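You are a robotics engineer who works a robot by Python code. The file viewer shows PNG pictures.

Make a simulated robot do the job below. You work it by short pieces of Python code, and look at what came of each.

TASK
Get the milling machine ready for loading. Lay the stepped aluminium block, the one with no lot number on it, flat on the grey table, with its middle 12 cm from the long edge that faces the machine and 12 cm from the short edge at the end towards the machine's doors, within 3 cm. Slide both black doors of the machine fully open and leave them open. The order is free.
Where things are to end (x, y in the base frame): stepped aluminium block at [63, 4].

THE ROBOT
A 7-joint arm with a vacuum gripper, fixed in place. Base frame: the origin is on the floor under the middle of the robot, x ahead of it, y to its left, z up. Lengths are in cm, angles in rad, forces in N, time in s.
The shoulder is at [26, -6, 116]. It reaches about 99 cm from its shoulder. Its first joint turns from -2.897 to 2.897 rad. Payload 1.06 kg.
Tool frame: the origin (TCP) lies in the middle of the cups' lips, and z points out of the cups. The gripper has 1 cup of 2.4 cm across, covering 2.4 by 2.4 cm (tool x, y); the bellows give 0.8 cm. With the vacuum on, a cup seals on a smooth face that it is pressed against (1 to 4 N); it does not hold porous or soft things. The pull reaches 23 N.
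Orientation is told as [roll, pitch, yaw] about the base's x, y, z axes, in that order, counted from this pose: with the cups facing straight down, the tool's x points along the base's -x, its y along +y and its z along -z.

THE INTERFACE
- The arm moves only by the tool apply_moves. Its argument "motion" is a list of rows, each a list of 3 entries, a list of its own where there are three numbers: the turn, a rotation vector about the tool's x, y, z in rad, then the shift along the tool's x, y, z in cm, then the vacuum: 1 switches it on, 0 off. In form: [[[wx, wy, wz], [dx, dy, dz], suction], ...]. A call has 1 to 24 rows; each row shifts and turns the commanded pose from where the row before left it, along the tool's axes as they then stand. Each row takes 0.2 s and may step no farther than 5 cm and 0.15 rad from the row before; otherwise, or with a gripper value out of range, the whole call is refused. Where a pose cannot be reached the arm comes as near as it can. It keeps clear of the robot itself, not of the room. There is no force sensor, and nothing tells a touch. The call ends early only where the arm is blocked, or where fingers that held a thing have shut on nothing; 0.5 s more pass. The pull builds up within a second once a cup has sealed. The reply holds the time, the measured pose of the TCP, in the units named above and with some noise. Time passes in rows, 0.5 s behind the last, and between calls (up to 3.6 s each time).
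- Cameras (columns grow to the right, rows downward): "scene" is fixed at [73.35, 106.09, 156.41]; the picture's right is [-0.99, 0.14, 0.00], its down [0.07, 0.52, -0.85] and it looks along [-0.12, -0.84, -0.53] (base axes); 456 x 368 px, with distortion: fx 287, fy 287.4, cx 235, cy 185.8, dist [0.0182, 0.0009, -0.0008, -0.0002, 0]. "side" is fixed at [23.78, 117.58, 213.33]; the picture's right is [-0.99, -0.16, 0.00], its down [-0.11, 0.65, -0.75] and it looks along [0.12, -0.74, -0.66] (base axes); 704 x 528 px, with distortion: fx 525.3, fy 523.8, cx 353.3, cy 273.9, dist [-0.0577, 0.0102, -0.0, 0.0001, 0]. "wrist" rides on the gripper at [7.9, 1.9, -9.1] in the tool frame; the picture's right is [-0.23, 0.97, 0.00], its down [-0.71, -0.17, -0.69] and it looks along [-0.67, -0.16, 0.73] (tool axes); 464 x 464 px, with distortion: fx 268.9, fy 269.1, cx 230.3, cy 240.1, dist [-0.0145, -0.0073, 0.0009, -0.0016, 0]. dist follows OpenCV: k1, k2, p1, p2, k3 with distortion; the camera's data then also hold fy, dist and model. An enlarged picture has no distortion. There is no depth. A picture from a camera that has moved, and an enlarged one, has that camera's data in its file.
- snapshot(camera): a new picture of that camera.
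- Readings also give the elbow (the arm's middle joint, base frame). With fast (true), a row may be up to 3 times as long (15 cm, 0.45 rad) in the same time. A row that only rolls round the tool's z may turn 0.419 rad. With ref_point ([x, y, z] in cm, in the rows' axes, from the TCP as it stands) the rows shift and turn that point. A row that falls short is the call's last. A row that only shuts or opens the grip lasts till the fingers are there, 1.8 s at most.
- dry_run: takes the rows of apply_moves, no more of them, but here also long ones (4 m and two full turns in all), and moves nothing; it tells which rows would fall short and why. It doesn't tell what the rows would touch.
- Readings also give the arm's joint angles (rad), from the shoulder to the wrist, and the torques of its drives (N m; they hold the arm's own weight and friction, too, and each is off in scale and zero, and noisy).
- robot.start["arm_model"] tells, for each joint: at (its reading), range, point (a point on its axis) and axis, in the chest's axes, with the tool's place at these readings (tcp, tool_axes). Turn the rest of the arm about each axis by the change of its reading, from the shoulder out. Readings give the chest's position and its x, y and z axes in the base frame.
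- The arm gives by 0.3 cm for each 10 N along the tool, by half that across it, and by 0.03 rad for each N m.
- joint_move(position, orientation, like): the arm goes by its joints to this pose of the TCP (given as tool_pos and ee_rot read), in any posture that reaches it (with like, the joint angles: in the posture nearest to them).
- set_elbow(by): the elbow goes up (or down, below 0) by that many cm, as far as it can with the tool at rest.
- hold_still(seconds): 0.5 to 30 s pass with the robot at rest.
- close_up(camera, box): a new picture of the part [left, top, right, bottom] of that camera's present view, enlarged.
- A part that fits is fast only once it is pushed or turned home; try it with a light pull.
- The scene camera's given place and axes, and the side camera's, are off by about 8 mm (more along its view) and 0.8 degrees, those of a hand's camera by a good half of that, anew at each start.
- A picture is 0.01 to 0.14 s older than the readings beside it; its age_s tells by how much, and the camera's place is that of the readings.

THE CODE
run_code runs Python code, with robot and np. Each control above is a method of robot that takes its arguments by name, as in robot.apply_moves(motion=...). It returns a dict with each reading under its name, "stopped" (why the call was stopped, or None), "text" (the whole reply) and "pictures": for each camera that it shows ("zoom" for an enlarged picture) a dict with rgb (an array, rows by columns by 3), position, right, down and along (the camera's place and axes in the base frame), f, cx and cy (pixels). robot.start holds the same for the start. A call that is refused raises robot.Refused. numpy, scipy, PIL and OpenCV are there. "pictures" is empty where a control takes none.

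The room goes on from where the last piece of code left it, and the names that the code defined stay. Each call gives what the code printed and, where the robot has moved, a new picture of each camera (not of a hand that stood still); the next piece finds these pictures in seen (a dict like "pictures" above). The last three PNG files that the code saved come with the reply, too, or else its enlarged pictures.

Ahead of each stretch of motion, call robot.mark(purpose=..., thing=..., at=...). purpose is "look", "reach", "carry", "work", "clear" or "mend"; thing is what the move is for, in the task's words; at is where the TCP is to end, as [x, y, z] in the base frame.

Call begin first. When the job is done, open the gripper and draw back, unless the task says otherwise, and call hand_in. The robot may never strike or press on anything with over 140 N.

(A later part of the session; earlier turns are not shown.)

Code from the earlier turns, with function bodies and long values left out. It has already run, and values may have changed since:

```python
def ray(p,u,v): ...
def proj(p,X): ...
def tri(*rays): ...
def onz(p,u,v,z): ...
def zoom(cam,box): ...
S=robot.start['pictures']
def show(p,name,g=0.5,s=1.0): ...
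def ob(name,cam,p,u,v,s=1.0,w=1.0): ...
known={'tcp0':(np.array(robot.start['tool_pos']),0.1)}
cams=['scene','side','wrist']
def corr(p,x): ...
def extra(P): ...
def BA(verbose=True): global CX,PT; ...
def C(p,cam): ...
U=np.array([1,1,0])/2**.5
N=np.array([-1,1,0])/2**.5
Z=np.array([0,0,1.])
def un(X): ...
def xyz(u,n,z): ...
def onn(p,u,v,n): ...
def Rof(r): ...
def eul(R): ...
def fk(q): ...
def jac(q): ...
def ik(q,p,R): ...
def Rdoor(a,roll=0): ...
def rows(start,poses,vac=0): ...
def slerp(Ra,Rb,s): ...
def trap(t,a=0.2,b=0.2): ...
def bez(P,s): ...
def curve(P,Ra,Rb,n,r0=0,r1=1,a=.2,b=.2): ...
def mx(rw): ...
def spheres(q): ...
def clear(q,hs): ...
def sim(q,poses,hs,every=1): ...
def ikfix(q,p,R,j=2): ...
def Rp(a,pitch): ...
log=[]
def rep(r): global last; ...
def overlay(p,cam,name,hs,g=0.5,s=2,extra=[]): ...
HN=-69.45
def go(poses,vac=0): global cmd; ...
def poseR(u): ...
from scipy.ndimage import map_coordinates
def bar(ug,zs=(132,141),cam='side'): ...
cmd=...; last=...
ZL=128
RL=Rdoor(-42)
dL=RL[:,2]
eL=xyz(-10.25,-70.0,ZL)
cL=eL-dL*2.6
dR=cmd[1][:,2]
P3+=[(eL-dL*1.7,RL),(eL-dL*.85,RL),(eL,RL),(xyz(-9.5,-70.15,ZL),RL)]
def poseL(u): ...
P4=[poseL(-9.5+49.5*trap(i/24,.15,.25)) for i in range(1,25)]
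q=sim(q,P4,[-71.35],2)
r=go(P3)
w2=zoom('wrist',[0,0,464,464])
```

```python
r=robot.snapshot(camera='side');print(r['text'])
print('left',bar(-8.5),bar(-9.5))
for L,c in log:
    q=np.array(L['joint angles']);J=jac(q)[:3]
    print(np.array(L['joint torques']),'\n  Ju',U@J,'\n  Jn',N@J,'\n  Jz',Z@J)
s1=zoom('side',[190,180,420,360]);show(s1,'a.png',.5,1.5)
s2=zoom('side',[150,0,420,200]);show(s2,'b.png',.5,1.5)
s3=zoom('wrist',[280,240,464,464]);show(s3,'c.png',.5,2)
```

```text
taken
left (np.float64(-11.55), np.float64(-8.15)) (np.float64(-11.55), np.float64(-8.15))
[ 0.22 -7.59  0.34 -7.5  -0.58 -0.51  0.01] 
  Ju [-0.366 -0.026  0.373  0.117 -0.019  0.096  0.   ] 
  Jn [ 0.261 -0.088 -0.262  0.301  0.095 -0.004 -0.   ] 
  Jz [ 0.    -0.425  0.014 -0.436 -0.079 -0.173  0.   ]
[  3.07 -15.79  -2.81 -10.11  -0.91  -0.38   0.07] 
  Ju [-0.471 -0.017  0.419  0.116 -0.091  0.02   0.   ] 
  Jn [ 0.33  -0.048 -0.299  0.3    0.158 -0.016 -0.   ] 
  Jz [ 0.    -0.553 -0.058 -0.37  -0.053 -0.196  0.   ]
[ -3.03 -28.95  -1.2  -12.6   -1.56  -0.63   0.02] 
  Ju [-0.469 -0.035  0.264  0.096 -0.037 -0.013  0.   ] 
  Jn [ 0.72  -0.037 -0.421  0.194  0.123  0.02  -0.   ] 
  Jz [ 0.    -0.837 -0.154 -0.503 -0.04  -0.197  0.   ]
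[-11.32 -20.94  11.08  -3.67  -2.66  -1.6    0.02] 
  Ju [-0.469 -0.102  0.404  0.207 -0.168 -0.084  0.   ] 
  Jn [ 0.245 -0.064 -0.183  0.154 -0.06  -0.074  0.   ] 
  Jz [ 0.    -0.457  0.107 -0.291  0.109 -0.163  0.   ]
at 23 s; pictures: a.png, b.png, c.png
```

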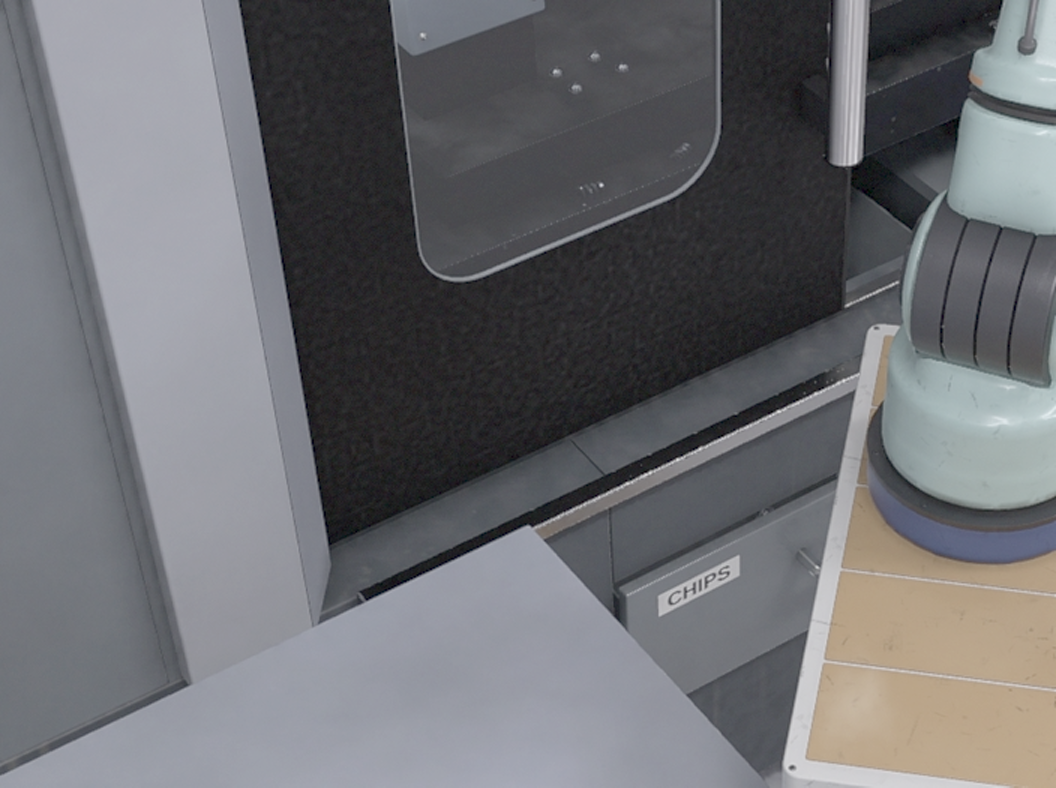

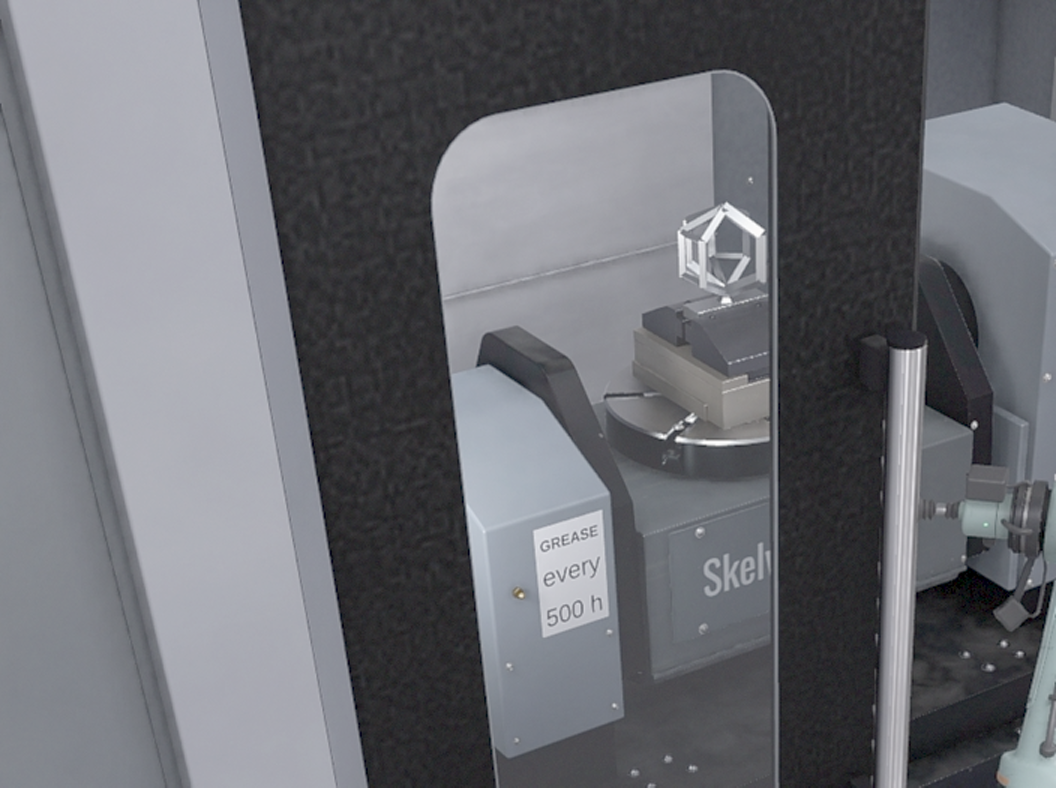

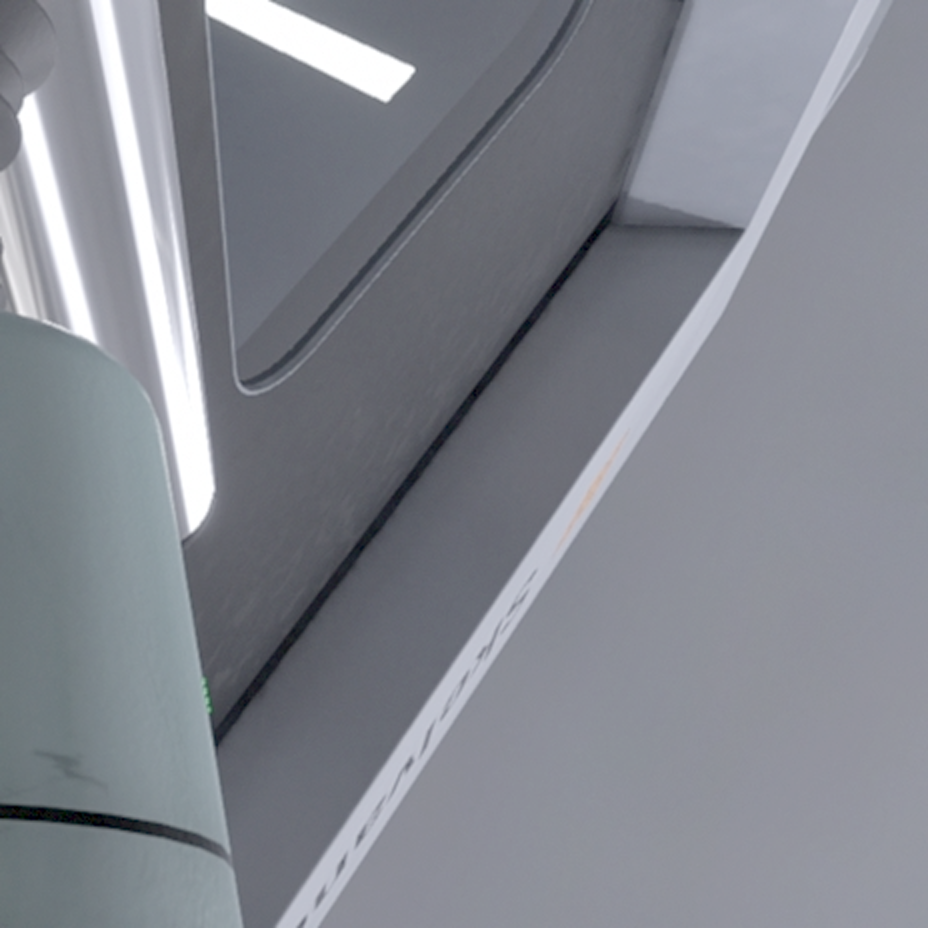

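```python
robot.mark(purpose='work',thing='left black door of the machine',at=poseL(41.6)[0].round(1).tolist())
r=go([poseL(-9.0),poseL(-8.5)])
print('left',bar(-8.5))
```

```text
time: 23.5
tool_pos: [42.95, -55.62, 127.91]
ee_rot: [0.226, -1.567, -0.27]
joint angles: [1.782, 0.4, 0.176, 2.161, -1.613, -1.513, 0.588]
joint torques: [-7.18, -18.69, 7.22, -7.3, -0.2, -0.27, 0.07]
elbow: [22.92, -25.54, 152.45]
joints allow a turn about the tool's z of: [2.269, -3.491]
chest position: [26.01, -0.06, 115.96]
chest axes: [[1.0, 0.0002, -0.0001], [-0.0002, 1.0, 0.0009], [0.0001, -0.0009, 1.0]]
stopped None | cmd un [ -8.5  -70.16 128.  ] err un [-0.459  0.461 -0.09 ] rot err [-0.001  0.004  0.001]
left (np.float64(-9.95), np.float64(-6.5))
at 23 s; pictures: scene, wrist, side, 080_zoom.png
```

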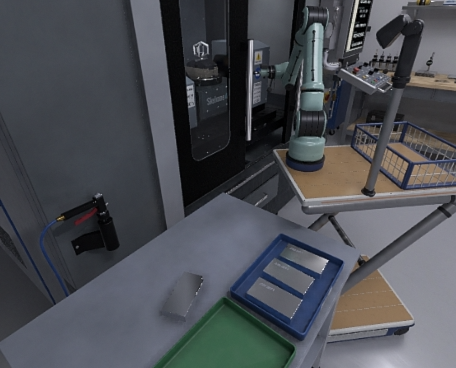

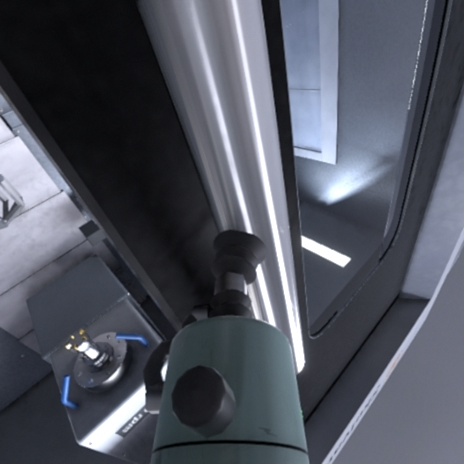

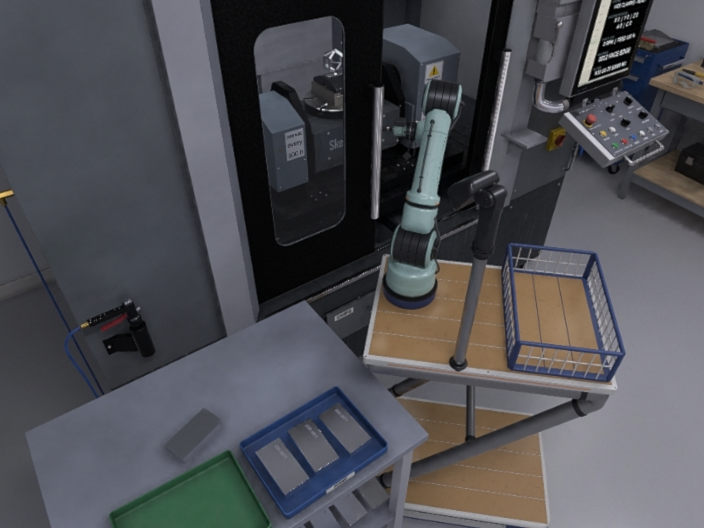

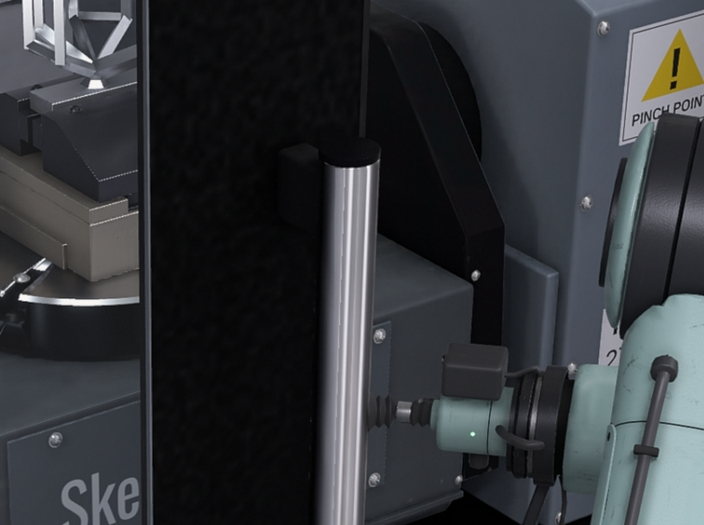

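```python
P4=[poseL(-8.5+48.7*trap(i/24,.15,.3)) for i in range(1,25)]
print(mx(rows(cmd,P4)));print(robot.dry_run(motion=rows(cmd,P4))['text'])
r=go(P4)
w2=zoom('wrist',[0,0,464,464])
overlay(w2,'wrist','a.png',[41.5])
s1=zoom('side',[170,80,370,300]);overlay(s1,'side','c.png',[41.5],s=1.5)
```

```text
(np.float64(0.01875), np.float64(2.618451513776797))
every row is in reach
time: 28.6
tool_pos: [77.6, -21.45, 127.9]
ee_rot: [-0.978, -1.568, 1.066]
joint angles: [1.03, 0.201, 0.771, 2.431, -0.428, -0.995, 0.093]
joint torques: [-2.37, -9.17, 3.15, -12.0, -0.78, -0.29, -0.02]
elbow: [34.07, -13.78, 155.79]
joints allow a turn about the tool's z of: [5.76, -3.142]
chest position: [26.0, -0.01, 115.97]
chest axes: [[1.0, 0.0, -0.0001], [0.0, 1.0, 0.0004], [0.0001, -0.0004, 1.0]]
stopped None | cmd un [ 40.2  -70.35 128.  ] err un [-0.496  0.311 -0.1  ] rot err [-0.001  0.002 -0.002]
at 29 s; pictures: scene, wrist, side, a.png, c.png
```

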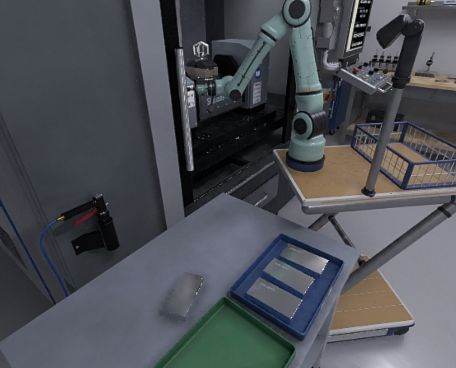

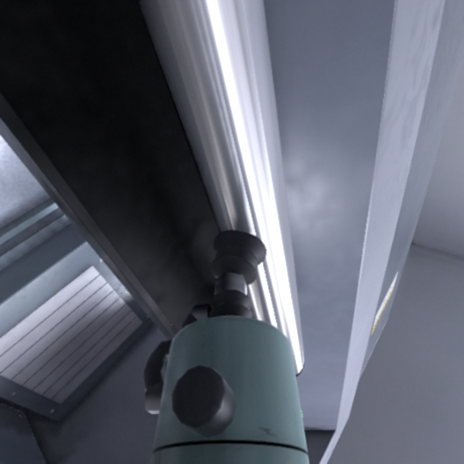

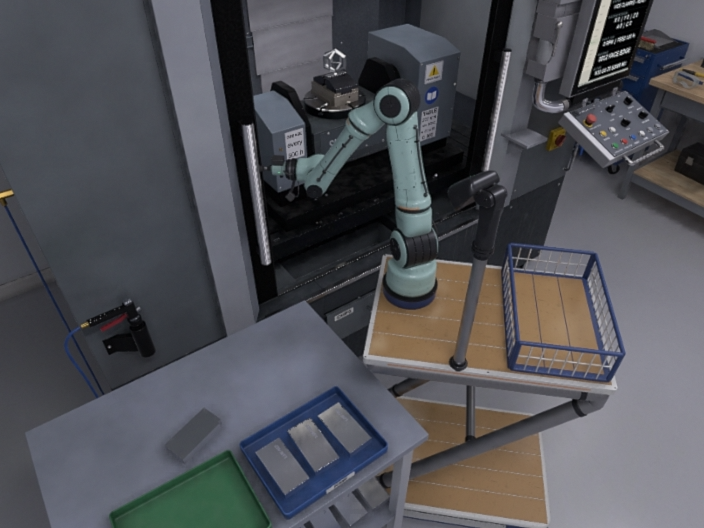

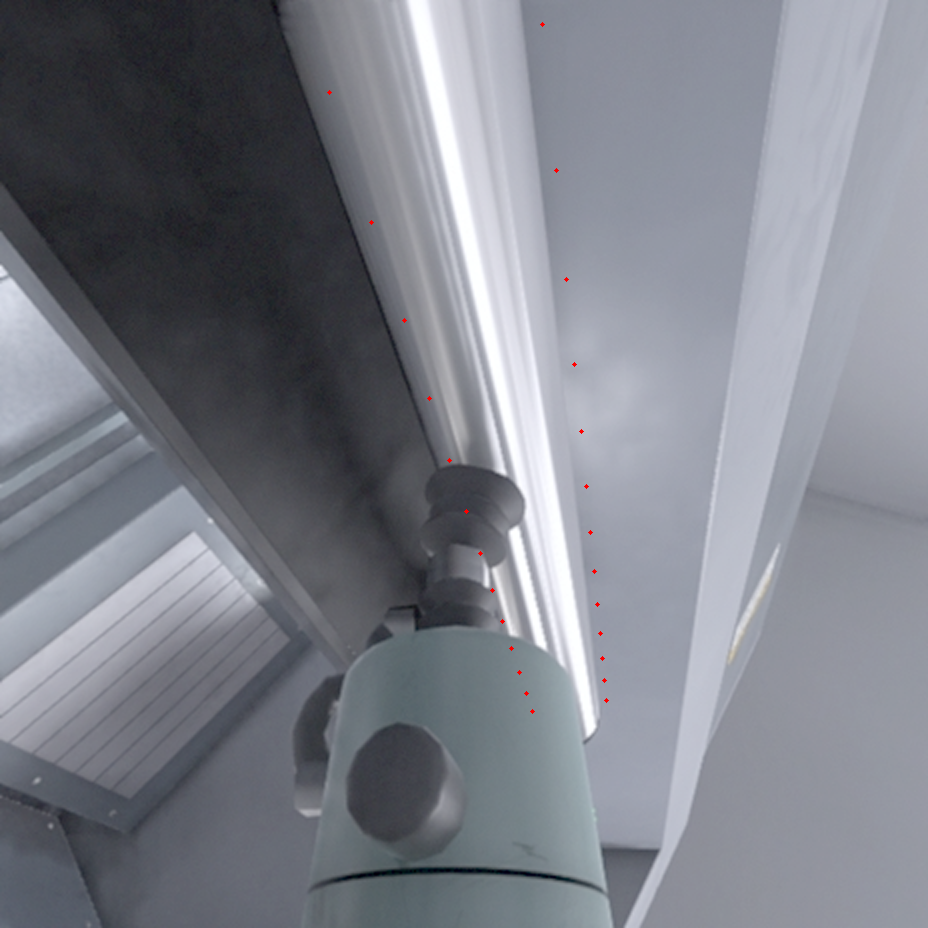

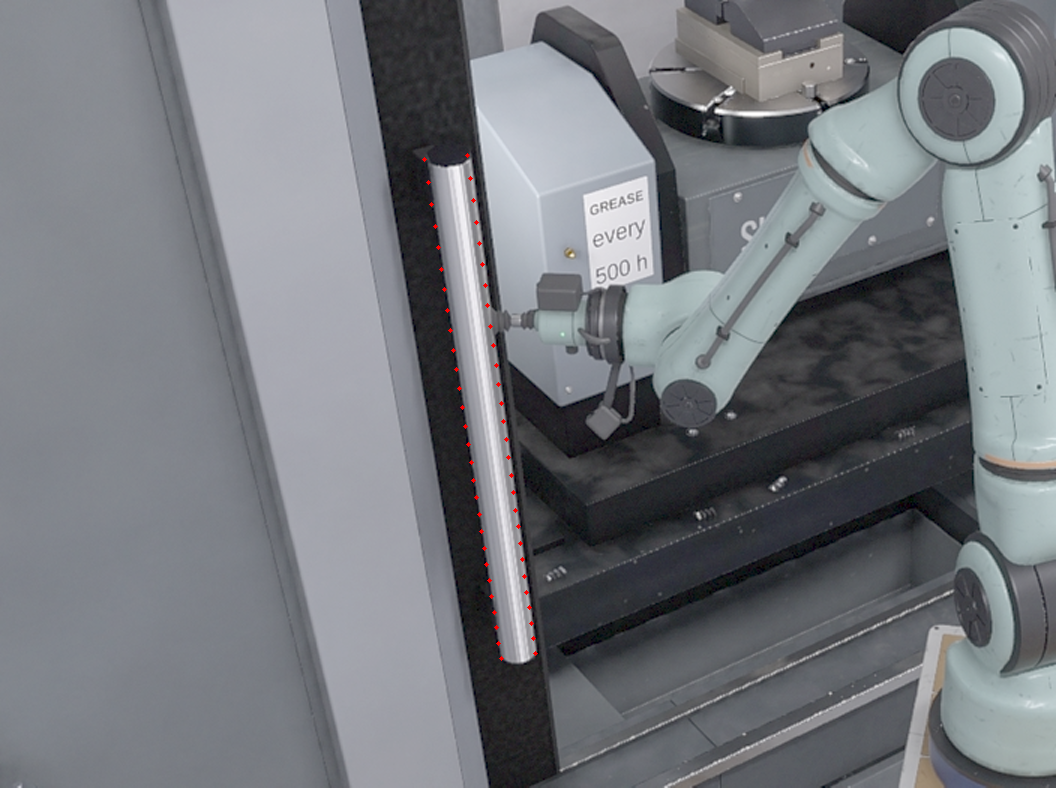

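```python
b0=bar(41.5)
r=go([poseL(41.0),poseL(41.6),poseL(42.1),poseL(42.45)])
print(b0,bar(42.3))
w2=zoom('wrist',[0,0,464,464])
overlay(w2,'wrist','a.png',[42.5])
s1=zoom('side',[170,80,370,300]);overlay(s1,'side','c.png',[42.5],s=1.5)
```

```text
time: 29.5
tool_pos: [78.7, -20.34, 127.95]
ee_rot: [-0.451, -1.57, 0.539]
joint angles: [0.991, 0.215, 0.78, 2.409, -0.374, -0.974, 0.058]
joint torques: [-10.18, -8.89, 10.34, -12.64, -3.1, 0.01, 0.06]
elbow: [34.76, -14.23, 155.85]
joints allow a turn about the tool's z of: [5.76, -3.142]
chest position: [25.91, -0.19, 116.01]
chest axes: [[1.0, -0.0003, 0.0005], [0.0003, 1.0, 0.0011], [-0.0005, -0.0011, 1.0]]
stopped None | cmd un [ 42.45 -70.35 128.  ] err un [-1.183  0.318 -0.05 ] rot err [-0.001  0.001 -0.   ]
(np.float64(39.3), np.float64(42.7)) (np.float64(40.8), np.float64(44.15))
at 30 s; pictures: scene, wrist, side, a.png, c.png
```

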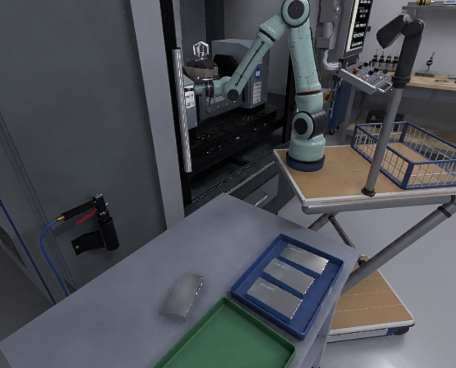

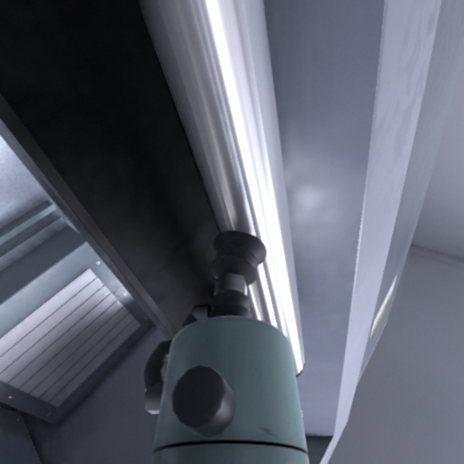

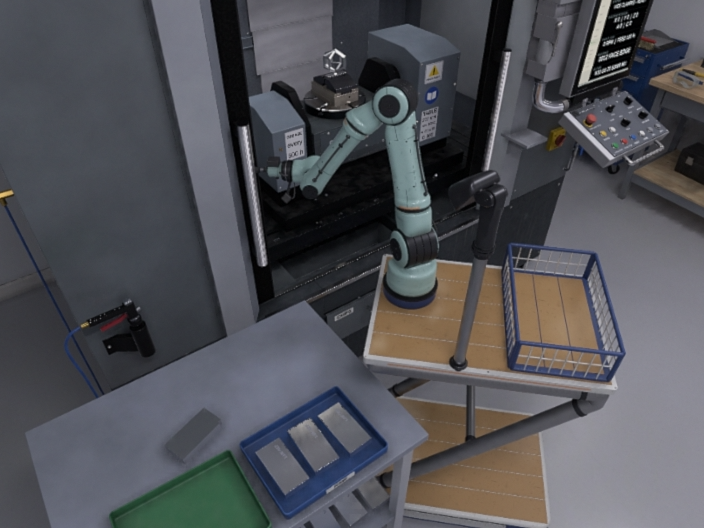

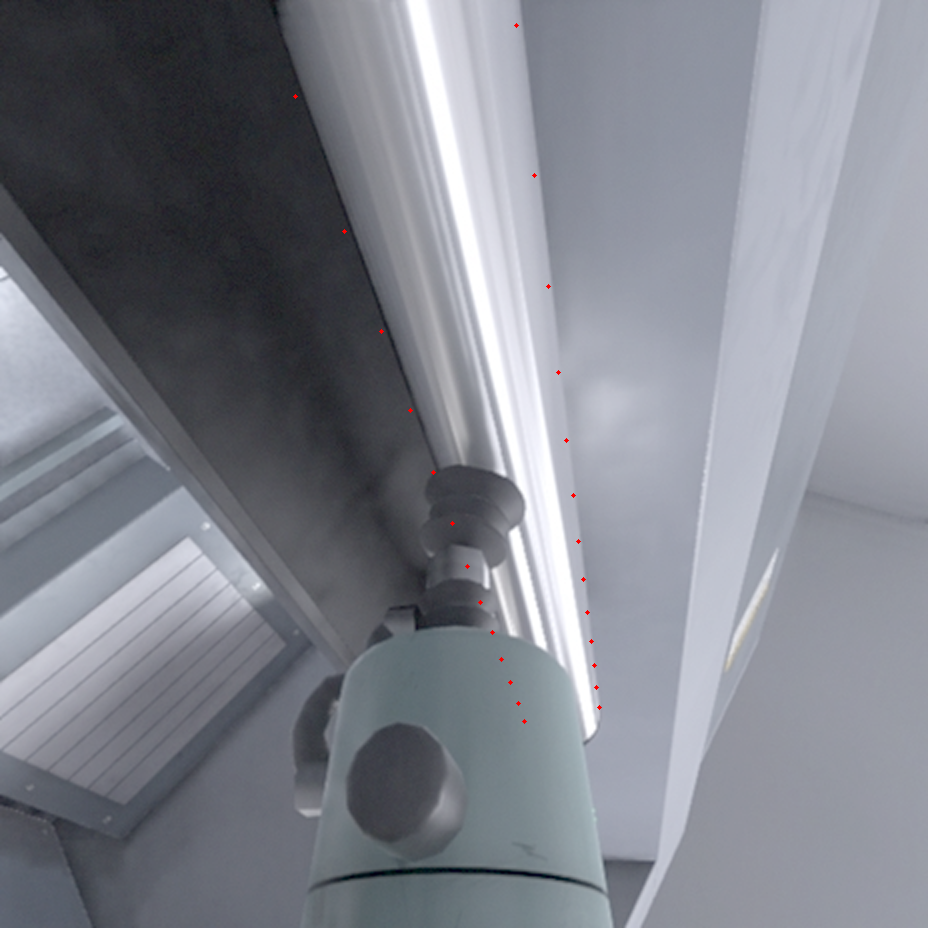

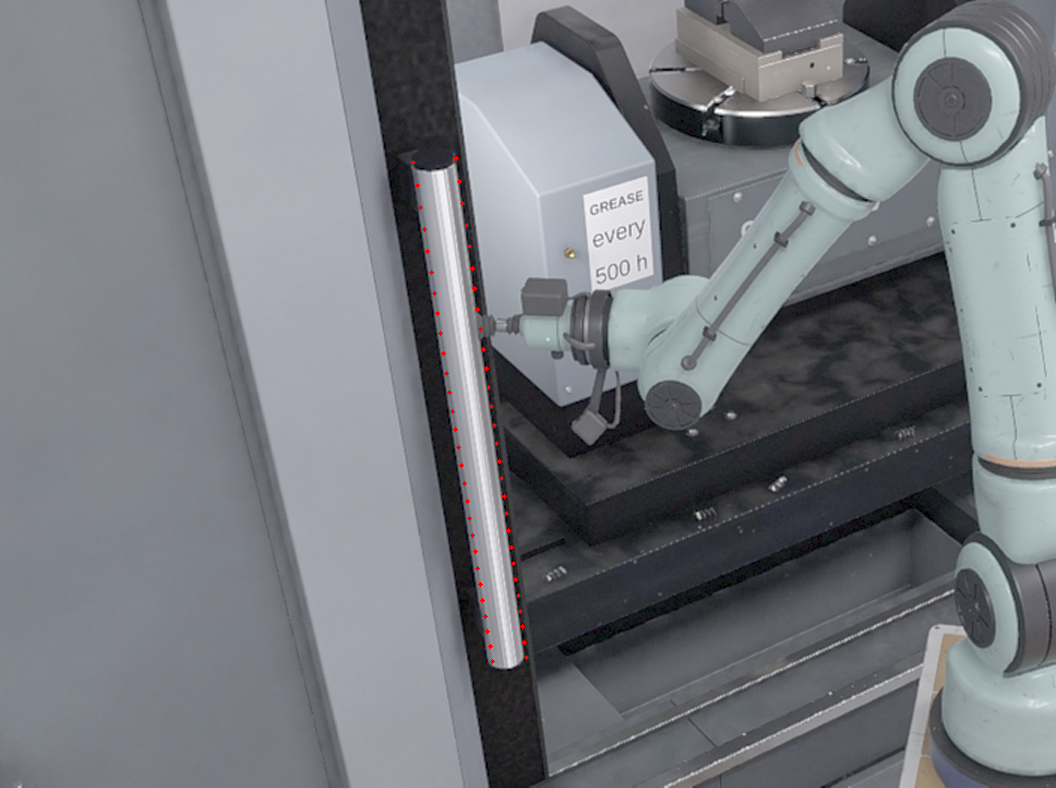

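```python
BC=(PT['b0']+PT['b3'])/2;print(BC, np.degrees(np.arctan2(*(PT['b4']-PT['b0'])[1::-1])))
RB=Rof([0,0,np.radians(35)]);RPl=Rof([0,0,np.radians(16)])
hov=np.array([BC[0],BC[1],88.5])
dL=cmd[1][:,2]
P5=curve([cmd[0],cmd[0]-dL*9+N*6,cmd[0]+N*25+U*10-Z*12,hov+Z*17-N*8-U*5,hov],cmd[1],RB,24,.0,.85,a=.15,b=.15)
print(mx(rows(cmd,P5)));q=sim(last['joint angles'],P5,[42.5],1)
pk=np.array([BC[0],BC[1],82]);pl=np.array([63.05,4,83])
q=sim(q,[(pk,RB)],[42.5])
P6=curve([pk,pk+Z*9,pl+Z*9,pl],RB,RPl,22,.1,.9,a=.3,b=.3)
q=sim(q,P6,[42.5],2)
```

```text
[80.814 46.476 82.512] 64.1944115946589
(np.float64(0.09446018579274551), np.float64(4.038656361960002))
0 [ 42.2 -69.9 128. ] [ 0.97  0.21  0.79  2.4  -0.35 -0.95  0.05] {'door': (4.5, 'stem'), 'pillarL': (5.0, 'stem'), 'h0': (-2.1, 'stem')}
1 [ 41.5 -68.3 127.9] [ 0.99  0.16  0.79  2.44 -0.39 -0.92  0.09] {'door': (6.0, 'stem'), 'pillarL': (5.7, 'stem'), 'h0': (-0.9, 'stem')}
2 [ 41.1 -65.6 127.3] [ 1.    0.08  0.79  2.5  -0.42 -0.87  0.14] {'pillarL': (6.3, 'stem'), 'h0': (1.6, 'stem')}
3 [ 41.7 -62.  126.1] [ 0.98 -0.    0.82  2.56 -0.42 -0.81  0.18] {'pillarL': (7.2, 'stem'), 'h0': (4.9, 'stem')}
4 [ 43.4 -58.7 124.6] [ 0.94 -0.05  0.87  2.59 -0.35 -0.71  0.17] {}
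5 [ 45.7 -55.8 122.9] [ 0.88 -0.07  0.94  2.58 -0.24 -0.59  0.11] {}
6 [ 48.3 -53.2 121.2] [ 0.85 -0.05  1.04  2.54 -0.04 -0.46 -0.03] {}
7 [ 51.  -50.8 119.5] [ 0.84  0.02  1.15  2.43  0.34 -0.3  -0.39] {}
8 [ 53.9 -48.6 117.8] [ 0.6   0.1   0.96  2.27  1.01 -0.18 -1.13] {}
9 [ 56.9 -46.5 116.1] [ 0.25  0.16  0.55  2.18  1.74 -0.1  -1.91] {}
10 [ 59.9 -44.4 114.4] [ 0.17  0.24  0.51  2.12  2.12 -0.15 -2.32] {}
11 [ 63.  -42.5 112.6] [ 0.16  0.35  0.58  2.04  2.19 -0.29 -2.4 ] {}
12 [ 66.  -40.6 110.8] [ 0.11  0.46  0.62  1.94  2.25 -0.41 -2.46] {}
13 [ 69.1 -38.7 108.9] [ 0.05  0.57  0.64  1.82  2.29 -0.53 -2.51] {}
14 [ 72.2 -36.9 107. ] [-0.02  0.68  0.65  1.7   2.34 -0.65 -2.58] {}
15 [ 75.2 -35.1 105. ] [-0.08  0.79  0.66  1.56  2.38 -0.77 -2.64] {}
16 [ 78.1 -33.4 102.8] [-0.16  0.91  0.65  1.4   2.43 -0.89 -2.71] {}
17 [ 80.9 -31.6 100.6] [-0.23  1.02  0.64  1.23  2.47 -1.01 -2.77] {}
18 [ 83.6 -29.8  98.1] [-0.31  1.13  0.63  1.06  2.5  -1.1  -2.83] {}
19 [ 86.1 -28.1  95.5] [-0.39  1.23  0.6   0.9   2.52 -1.16 -2.86] {}
20 [ 88.1 -26.4  92.7] [-0.45  1.32  0.58  0.75  2.53 -1.19 -2.88] {}
21 [ 89.3 -25.2  90.4] [-0.5   1.39  0.57  0.65  2.54 -1.21 -2.9 ] {}
22 [ 89.9 -24.5  89. ] [-0.53  1.43  0.56  0.58  2.55 -1.22 -2.91] {}
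23 [ 90.  -24.3  88.5] [-0.54  1.45  0.55  0.56  2.55 -1.22 -2.91] {}
0 [ 90.  -24.3  82. ] [-0.57  1.58  0.53  0.44  2.56 -1.19 -2.95] {}
0 [ 90.  -24.3  82.2] [-0.57  1.57  0.53  0.45  2.56 -1.19 -2.94] {}
2 [ 89.2 -24.6  84. ] [-0.53  1.5   0.55  0.58  2.54 -1.15 -2.9 ] {}
4 [ 86.2 -25.9  86.2] [-0.44  1.37  0.57  0.85  2.49 -1.06 -2.8 ] {}
6 [ 80.9 -28.   87.9] [-0.32  1.23  0.58  1.15  2.45 -0.94 -2.69] {}
8 [ 74.9 -30.5  88.8] [-0.21  1.12  0.58  1.41  2.41 -0.83 -2.59] {}
10 [ 68.8 -33.   89.2] [-0.11  1.03  0.57  1.63  2.37 -0.73 -2.53] {}
12 [ 62.7 -35.5  89.1] [-0.02  0.95  0.54  1.81  2.33 -0.62 -2.47] {}
14 [ 56.7 -38.   88.5] [ 0.06  0.9   0.5   1.96  2.27 -0.51 -2.42] {}
16 [ 51.4 -40.1  87. ] [ 0.11  0.88  0.43  2.07  2.19 -0.4  -2.37] {}
18 [ 48.2 -41.4  85. ] [ 0.11  0.89  0.34  2.11  2.12 -0.31 -2.32] {}
20 [ 47.4 -41.8  83.2] [ 0.08  0.93  0.29  2.1   2.08 -0.27 -2.28] {}
21 [ 47.4 -41.8  83. ] [ 0.08  0.93  0.29  2.1   2.08 -0.26 -2.28] {}
at 30 s; pictures: none, as the robot has not moved
```

```python
qh=ikfix([-0.8,1.3,0,0.6,0,1.2,0],hov,RB);print(qh)
for (u,n,z,aa,pt) in [(39.5,-65,128,-50,10),(39.5,-63,128,-50,20),(40,-61,127,-55,25),(41,-60,127,-60,25),(41,-58,127,-60,30)]:
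    e=xyz(u,n,z)
    P5=curve([cmd[0],cmd[0]-dL*4.5,e],cmd[1],Rp(aa,pt),6,.1,1,a=.3,b=.3)
    q=np.array(last['joint angles']);qm=0
    for p,R in P5: q=ik(q,p,R);qm=max(qm,q[3])
    m=min(min([v[0] for v in clear(q+(qh-q)*s,[42.5]).values()]+[9]) for s in np.linspace(0,1,40))
    print(u,n,z,aa,pt,q.round(2),round(qm,2),m)
for s in np.linspace(0,1,11): print(un(fk(q+(qh-q)*s)[0]).round(1),clear(q+(qh-q)*s,[42.5]))
q=sim(qh,[(pk,RB)],[42.5]);q=sim(q,P6,[42.5],2)
```

```text
[-0.854  1.345  0.     0.698  0.     1.099  0.243]
39.5 -65 128 -50 10 [ 1.03  0.01  0.78  2.52 -0.46 -0.82  0.26] 2.52 -3.7
39.5 -63 128 -50 20 [ 1.04 -0.11  0.77  2.53 -0.65 -0.64  0.49] 2.53 -3.3
40 -61 127 -55 25 [ 1.06 -0.14  0.74  2.56 -0.89 -0.65  0.65] 2.56 -3.8
41 -60 127 -60 25 [ 1.08 -0.13  0.74  2.56 -1.01 -0.71  0.69] 2.56 -4.1
41 -58 127 -60 30 [ 1.05 -0.2   0.7   2.58 -1.16 -0.66  0.85] 2.58 -3.8
[ 41. -58. 127.] {}
[ 45.2 -63.5 129.6] {'pillarL': (3.6, 'stem'), 'h0': (3.8, 'stem')}
[ 50.2 -68.  130.1] {'door': (6.2, 'stem'), 'pillarL': (-1.2, 'stem'), 'h0': (1.6, 'body')}
[ 56.2 -71.1 128.2] {'door': (3.1, 'stem'), 'pillarL': (-2.3, 'flange'), 'h0': (-0.4, 'wrist')}
[ 63.  -72.  124.4] {'door': (2.2, 'stem'), 'pillarL': (-3.8, 'flange'), 'h0': (1.7, 'wrist')}
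[ 70.1 -70.4 119.2] {'door': (3.8, 'stem'), 'pillarL': (-2.9, 'flange')}
[ 77.1 -65.8 113.1] {'door': (7.9, 'box'), 'pillarL': (-0.4, 'box')}
[ 83.1 -58.6 106.7] {'pillarL': (5.5, 'wrist')}
[ 87.7 -48.8 100.3] {}
[ 90.2 -37.2  94.2] {}
[ 90.  -24.3  88.5] {}
0 [ 90.  -24.3  82. ] [-0.85  1.48  0.02  0.59 -0.02  1.07  0.25] {}
0 [ 90.  -24.3  82.2] [-0.85  1.47  0.02  0.6  -0.02  1.07  0.25] {}
2 [ 89.2 -24.6  84. ] [-0.85  1.4  -0.    0.72  0.01  1.03  0.24] {}
4 [ 86.2 -25.9  86.2] [-0.86  1.25 -0.05  0.97  0.06  0.92  0.23] {}
6 [ 80.9 -28.   87.9] [-0.86  1.11 -0.09  1.26  0.11  0.78  0.2 ] {}
8 [ 74.9 -30.5  88.8] [-0.84  0.99 -0.12  1.52  0.16  0.65  0.16] {}
10 [ 68.8 -33.   89.2] [-0.82  0.9  -0.13  1.73  0.2   0.53  0.11] {}
12 [ 62.7 -35.5  89.1] [-0.76  0.83 -0.13  1.91  0.24  0.42  0.05] {}
14 [ 56.7 -38.   88.5] [-0.68  0.8  -0.11  2.06  0.28  0.3  -0.02] {}
16 [ 51.4 -40.1  87. ] [-0.57  0.8  -0.08  2.17  0.31  0.18 -0.1 ] {}
18 [ 48.2 -41.4  85. ] [-0.49  0.83 -0.04  2.22  0.32  0.09 -0.14] {}
20 [ 47.4 -41.8  83.2] [-0.45  0.88 -0.02  2.22  0.32  0.05 -0.16] {}
21 [ 47.4 -41.8  83. ] [-0.45  0.88 -0.02  2.22  0.32  0.04 -0.16] {}
at 30 s; pictures: none, as the robot has not moved
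```

```python
qh=ikfix([-0.8,1.3,0.1,0.6,0,1.2,0],hov,RB);print(qh)
for (u,n,z,aa,pt) in [(58,-46,120,-65,28),(60,-42,118,-70,30),(62,-38,116,-75,32),(62,-38,113,-75,36)]:
    e=xyz(u,n,z)
    P5=curve([cmd[0],cmd[0]-dL*6+N*3,cmd[0]+N*13+U*7-Z*1,e],cmd[1],Rp(aa,pt),12,.0,1,a=.25,b=.2)
    q=np.array(last['joint angles']);qm=0;cl=[]
    for p,R in P5: q=ik(q,p,R);qm=max(qm,q[3]);cl.append(min([v[0] for v in clear(q,[42.5]).values()]+[9]))
    m=min(min([v[0] for v in clear(q+(qh-q)*s,[42.5]).values()]+[9]) for s in np.linspace(0,1,40))
    print(u,n,z,aa,pt,q.round(2),round(qm,2),m,cl,mx(rows(cmd,P5)))
    print([un(fk(q+(qh-q)*s)[0]).round(0).tolist() for s in np.linspace(0,1,7)])
```

```text
[-0.821  1.334  0.1    0.726 -0.11   1.085  0.285]
58 -46 120 -65 28 [ 0.56  0.13  1.07  2.36  0.49 -0.42 -0.48] 2.55 9 [-2.1, -0.9, 1.6, 4.4, 6.8, 9, 9, 9, 9, 9, 9, 9] (np.float64(0.05422593752071051), np.float64(3.4358610536516174))
[[58.0, -46.0, 120.0], [68.0, -45.0, 120.0], [76.0, -43.0, 116.0], [83.0, -40.0, 110.0], [88.0, -36.0, 102.0], [90.0, -31.0, 94.0], [90.0, -24.0, 89.0]]
60 -42 118 -70 30 [ 0.43  0.19  1.04  2.35  0.57 -0.43 -0.58] 2.56 9 [-2.1, -0.6, 2.2, 5.5, 7.8, 9, 9, 9, 9, 9, 9, 9] (np.float64(0.061477659356875325), np.float64(3.9454522909293934))
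[[60.0, -42.0, 118.0], [70.0, -40.0, 117.0], [78.0, -38.0, 114.0], [84.0, -36.0, 108.0], [88.0, -33.0, 101.0], [90.0, -29.0, 94.0], [90.0, -24.0, 89.0]]
62 -38 116 -75 32 [ 0.31  0.25  1.01  2.32  0.63 -0.44 -0.68] 2.57 9 [-2.0, -0.3, 2.8, 6.6, 9, 9, 9, 9, 9, 9, 9, 9] (np.float64(0.06913221390929124), np.float64(4.459407814945837))
[[62.0, -38.0, 116.0], [71.0, -36.0, 115.0], [79.0, -34.0, 112.0], [85.0, -32.0, 106.0], [88.0, -30.0, 99.0], [90.0, -28.0, 93.0], [90.0, -24.0, 89.0]]
62 -38 113 -75 36 [ 0.22  0.32  0.93  2.31  0.7  -0.43 -0.77] 2.57 9 [-2.0, -0.2, 3.0, 6.7, 9, 9, 9, 9, 9, 9, 9, 9] (np.float64(0.07459241382339091), np.float64(4.582544985049246))
[[62.0, -38.0, 113.0], [72.0, -36.0, 112.0], [79.0, -33.0, 109.0], [84.0, -32.0, 104.0], [88.0, -30.0, 98.0], [89.0, -27.0, 92.0], [90.0, -24.0, 89.0]]
at 30 s; pictures: none, as the robot has not moved
```

```python
qh=ikfix([-0.8,1.3,0.0,0.6,0,1.2,0],hov,RB)
e=xyz(58,-46,121)
P5=curve([cmd[0],cmd[0]-dL*6+N*3,cmd[0]+N*13+U*7+Z*1,e],cmd[1],Rp(-65,27),11,.0,1,a=.25,b=.15)
print(mx(rows(cmd,P5)));q=sim(last['joint angles'],P5,[42.5])
t=robot.dry_run(motion=rows(cmd,P5))['text'];print(t)
assert 'every row is in reach' in t
robot.mark(purpose='reach',thing='stepped aluminium block',at=[round(BC[0],1),round(BC[1],1),82.0])
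r=go(P5)
q=np.array(r['joint angles'])
m=min(min([v[0] for v in clear(q+(qh-q)*s,[42.5]).values()]+[9]) for s in np.linspace(0,1,40));print(m)
assert m>6 and not r['stopped']
r=robot.joint_move(position=hov.tolist(),orientation=eul(RB).tolist(),like=qh.tolist())
cmd=(hov,RB);rep(r)
w3=zoom('wrist',[60,0,400,340])
overlay(w3,'wrist','a.png',[],g=.7,extra=[PT['b%d'%i] for i in range(7)]+[BC])
s4=zoom('side',[130,360,250,470]);overlay(s4,'side','b.png',[],g=.7,s=1.5,extra=[r['tool_pos']])
s5=zoom('scene',[145,245,225,330]);overlay(s5,'scene','c.png',[],g=.7,s=2.5,extra=[r['tool_pos']])
```

```text
(np.float64(0.05753018772783555), np.float64(3.624207572697789))
0 [ 42.1 -69.8 128. ] [ 0.98  0.21  0.79  2.4  -0.36 -0.95  0.05] {'door': (4.5, 'stem'), 'pillarL': (5.1, 'stem'), 'h0': (-2.1, 'stem')}
1 [ 41.5 -67.9 128. ] [ 1.01  0.15  0.79  2.45 -0.42 -0.93  0.12] {'door': (6.4, 'stem'), 'pillarL': (5.7, 'stem'), 'h0': (-0.6, 'stem')}
2 [ 41.9 -64.7 128. ] [ 1.    0.07  0.81  2.51 -0.43 -0.9   0.18] {'pillarL': (5.7, 'stem'), 'h0': (2.2, 'stem')}
3 [ 43.8 -61.7 127.8] [ 0.97  0.    0.85  2.54 -0.39 -0.84  0.21] {'pillarL': (6.0, 'stem'), 'h0': (5.2, 'stem')}
4 [ 46.1 -58.9 127.3] [ 0.92 -0.03  0.89  2.54 -0.33 -0.77  0.2 ] {'pillarL': (7.3, 'stem')}
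5 [ 48.6 -56.4 126.6] [ 0.87 -0.05  0.95  2.53 -0.25 -0.69  0.17] {}
6 [ 51.  -53.9 125.6] [ 0.83 -0.04  1.01  2.51 -0.14 -0.61  0.11] {}
7 [ 53.4 -51.4 124.4] [ 0.79 -0.01  1.08  2.47  0.01 -0.53 -0.01] {}
8 [ 55.6 -48.9 123. ] [ 0.74  0.03  1.14  2.42  0.21 -0.46 -0.19] {}
9 [ 57.4 -46.8 121.5] [ 0.67  0.09  1.15  2.37  0.41 -0.42 -0.39] {}
10 [ 58. -46. 121.] [ 0.63  0.11  1.13  2.35  0.48 -0.41 -0.46] {}
every row is in reach
time: 32.6
tool_pos: [73.69, 8.68, 120.98]
ee_rot: [-0.002, -1.103, 0.349]
joint angles: [0.606, 0.106, 1.117, 2.353, 0.478, -0.412, -0.457]
joint torques: [0.46, -7.84, 1.42, -7.22, -0.61, -0.53, 0.04]
elbow: [32.89, -6.51, 156.83]
joints allow a turn about the tool's z of: [5.411, -2.618]
chest position: [26.12, -0.0, 115.85]
chest axes: [[1.0, 0.0, -0.0009], [0.0, 1.0, 0.0001], [0.0009, -0.0001, 1.0]]
stopped None | cmd un [ 58. -46. 121.] err un [ 0.244  0.031 -0.02 ] rot err [ 0.002 -0.003  0.   ]
9
time: 36.3
tool_pos: [80.88, 46.54, 88.52]
ee_rot: [0.002, 0.0, 0.613]
joint angles: [-0.846, 1.332, 0.019, 0.719, -0.019, 1.087, 0.251]
joint torques: [-0.01, -34.9, -0.65, -8.29, -0.7, 0.01, 0.04]
elbow: [52.96, 24.99, 121.75]
chest position: [26.17, 0.17, 115.86]
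chest axes: [[1.0, 0.0002, -0.0012], [-0.0002, 1.0, -0.0008], [0.0012, 0.0008, 1.0]]
stopped None | cmd un [ 90.007 -24.281  88.5  ] err un [ 0.092 -0.001  0.02 ] rot err [-0.002  0.    -0.002]
at 36 s; pictures: scene, wrist, side, a.png, b.png, c.png
```

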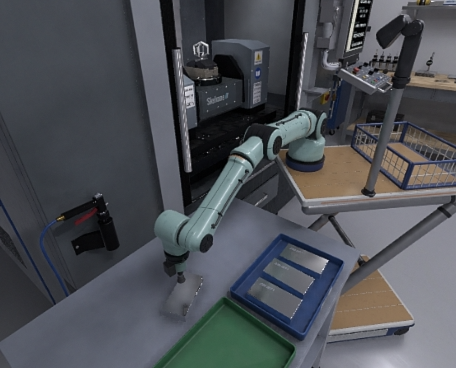

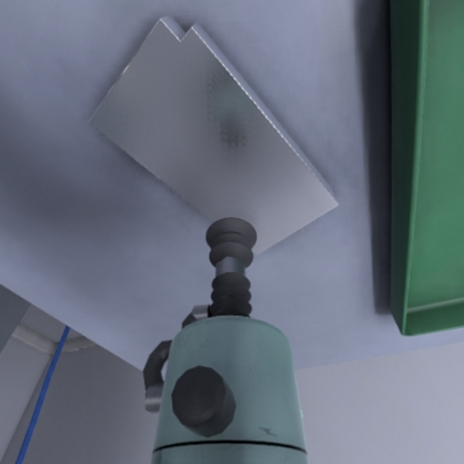

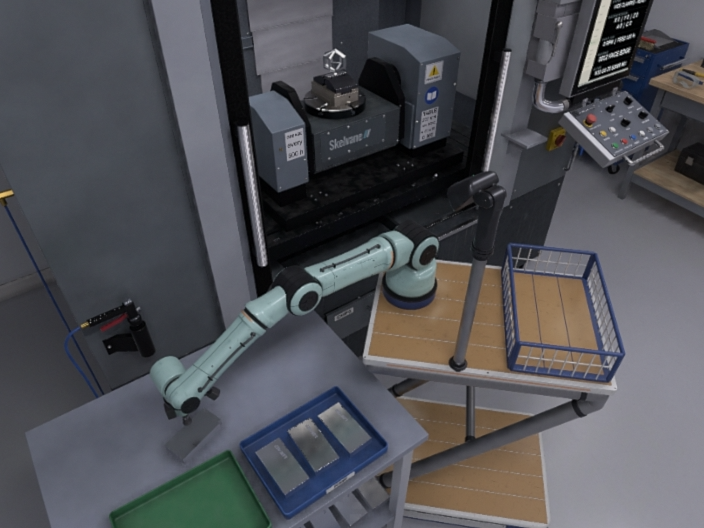

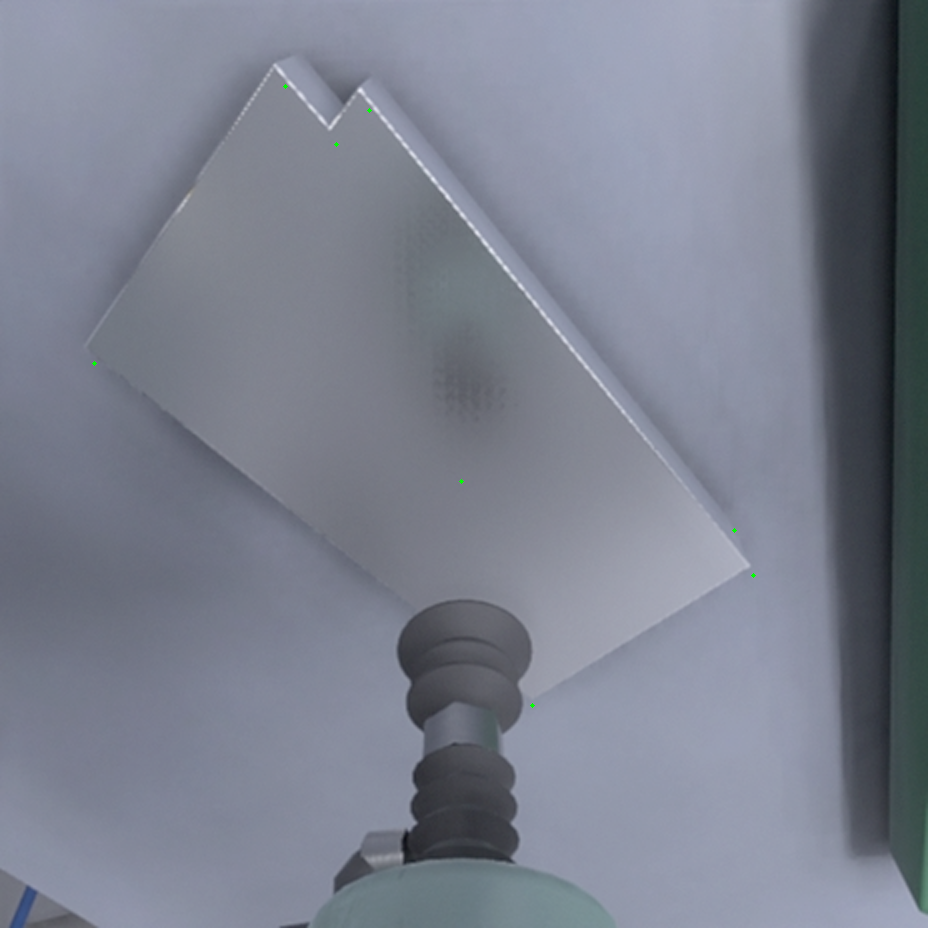

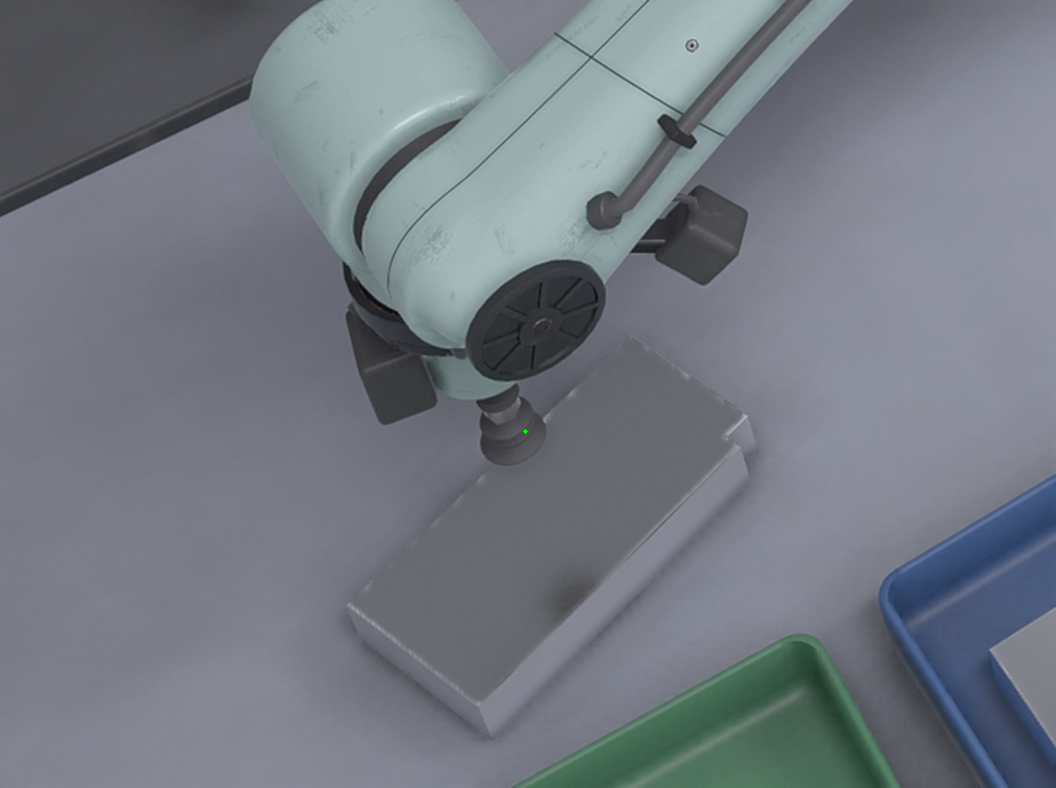

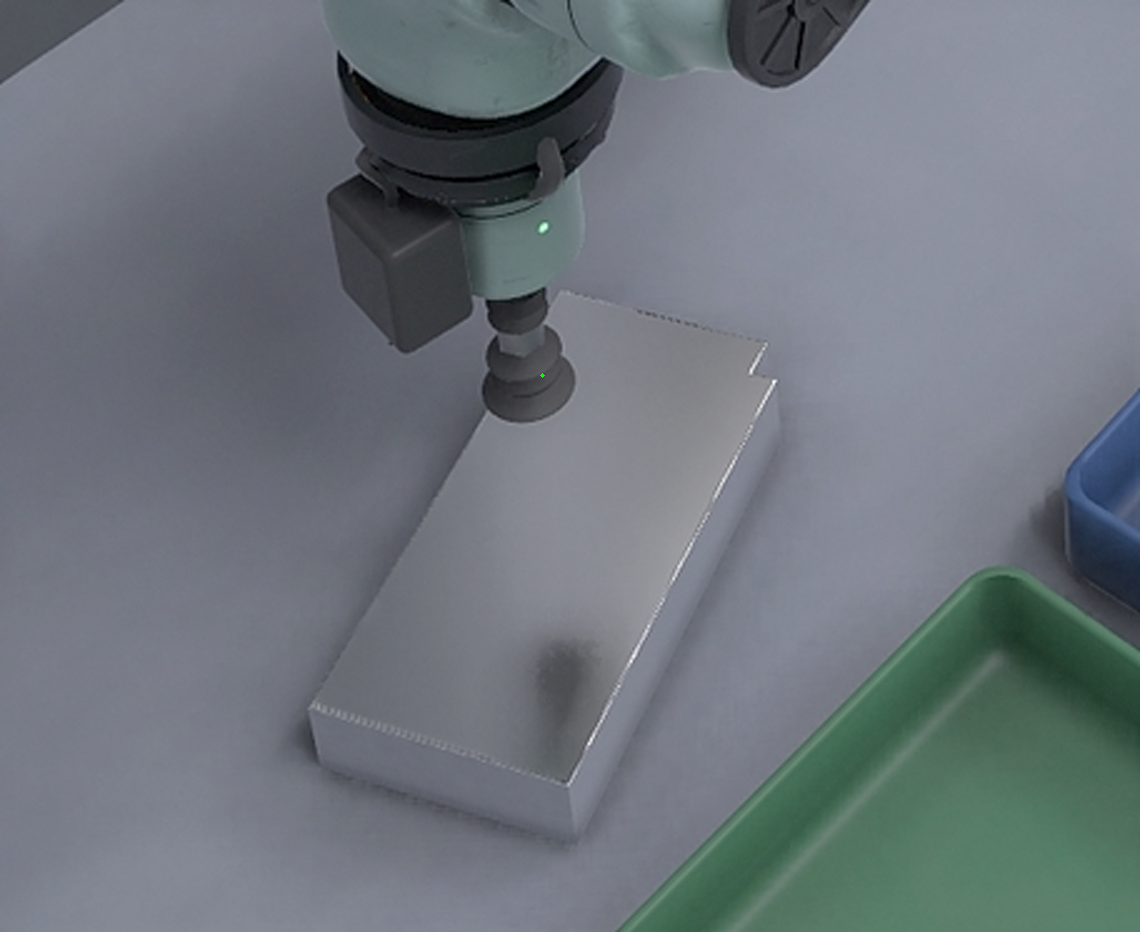

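```python
for n_,uv in (('b0',(85,346)),('b1',(276,64)),('b2',(361,88)),('b3',(750,566)),('b6',(330,128))): ob(n_,'wrist',w3,*uv,2,.6)
ob('tcp1','side',s4,513,436,1.5);ob('tcp1','scene',s5,529,386,2.5)
known['tcp1']=(np.array(last['tool_pos']),0.1)
ob('tcp1','wrist',w3,465,648,2,.4)
BA(False)
for c in cams: print(c,CX[c])
for k in ['b0','b1','b2','b3','b4','b5','b6','t0','t1','tcp0','tcp1']: print(k,PT[k])
poly=np.array([PT[k] for k in ['b0','b1','b6','b2','b3','b4']])
def centroid(poly):
    x,y=poly[:,0],poly[:,1];cr=x*np.roll(y,-1)-np.roll(x,-1)*y;A_=cr.sum()/2
    return np.array([((x+np.roll(x,-1))*cr).sum()/6/A_,((y+np.roll(y,-1))*cr).sum()/6/A_,poly[:,2].mean()]),abs(A_)
BC,area=centroid(poly);print(BC,area,PT['t0']+12*U+12*N)
```

```text
scene [ 0.007 -0.003 -0.004  0.366 -0.207 -0.504]
side [-0.006  0.003 -0.002 -0.174  0.153  1.161]
wrist [ 0.003  0.    -0.001 -0.006 -0.12  -1.003]
b0 [80.746 37.863 82.559]
b1 [74.673 40.741 82.654]
b2 [74.464 42.145 82.614]
b3 [80.288 54.542 82.571]
b4 [87.167 51.244 82.382]
b5 [80.272 54.633 80.243]
b6 [75.183 41.79  82.608]
t0 [ 62.824 -12.91   80.033]
t1 [15.763 34.13  80.019]
tcp0 [ 43.311 -35.164 131.699]
tcp1 [80.914 46.569 88.472]
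[80.598 46.24  82.565] 111.51264404889957 [62.824  4.061 80.033]
at 36 s; pictures: none, as the robot has not moved
```

```python
tx=np.array([BC[0]-.05,BC[1]-.05,0])
P=[(cmd[0]*[1,1,0]*(1-s)+tx*s+Z*z,RB) for s,z in ((.3,87.5),(.7,85.8),(1,84.2),(1,83.1),(1,82.4),(1,81.95),(1,81.95),(1,81.95))]
robot.mark(purpose='reach',thing='stepped aluminium block',at=P[-1][0].round(1).tolist())
r=go(P,[0,0,0,1,1,1,1,1])
w4=zoom('wrist',[0,0,464,464]);show(w4,'a.png',.7,2)
s5=zoom('scene',[145,245,225,330]);show(s5,'c.png',.7,2.5)
```

```text
time: 38.1
tool_pos: [80.48, 46.22, 82.6]
ee_rot: [0.002, -0.002, 0.613]
joint angles: [-0.845, 1.435, 0.03, 0.675, -0.033, 1.031, 0.257]
joint torques: [1.95, -8.83, 0.5, 1.4, 0.7, -0.74, 0.01]
elbow: [53.34, 25.08, 117.96]
joints allow a turn about the tool's z of: [2.793, -3.665]
chest position: [26.03, 0.11, 116.07]
chest axes: [[1.0, 0.0, -0.0004], [0.0, 1.0, -0.0001], [0.0004, 0.0001, 1.0]]
stopped None | cmd un [ 89.618 -24.295  81.95 ] err un [-0.027  0.069  0.65 ] rot err [-0.002 -0.002 -0.002]
at 38 s; pictures: scene, wrist, side, a.png, c.png
```

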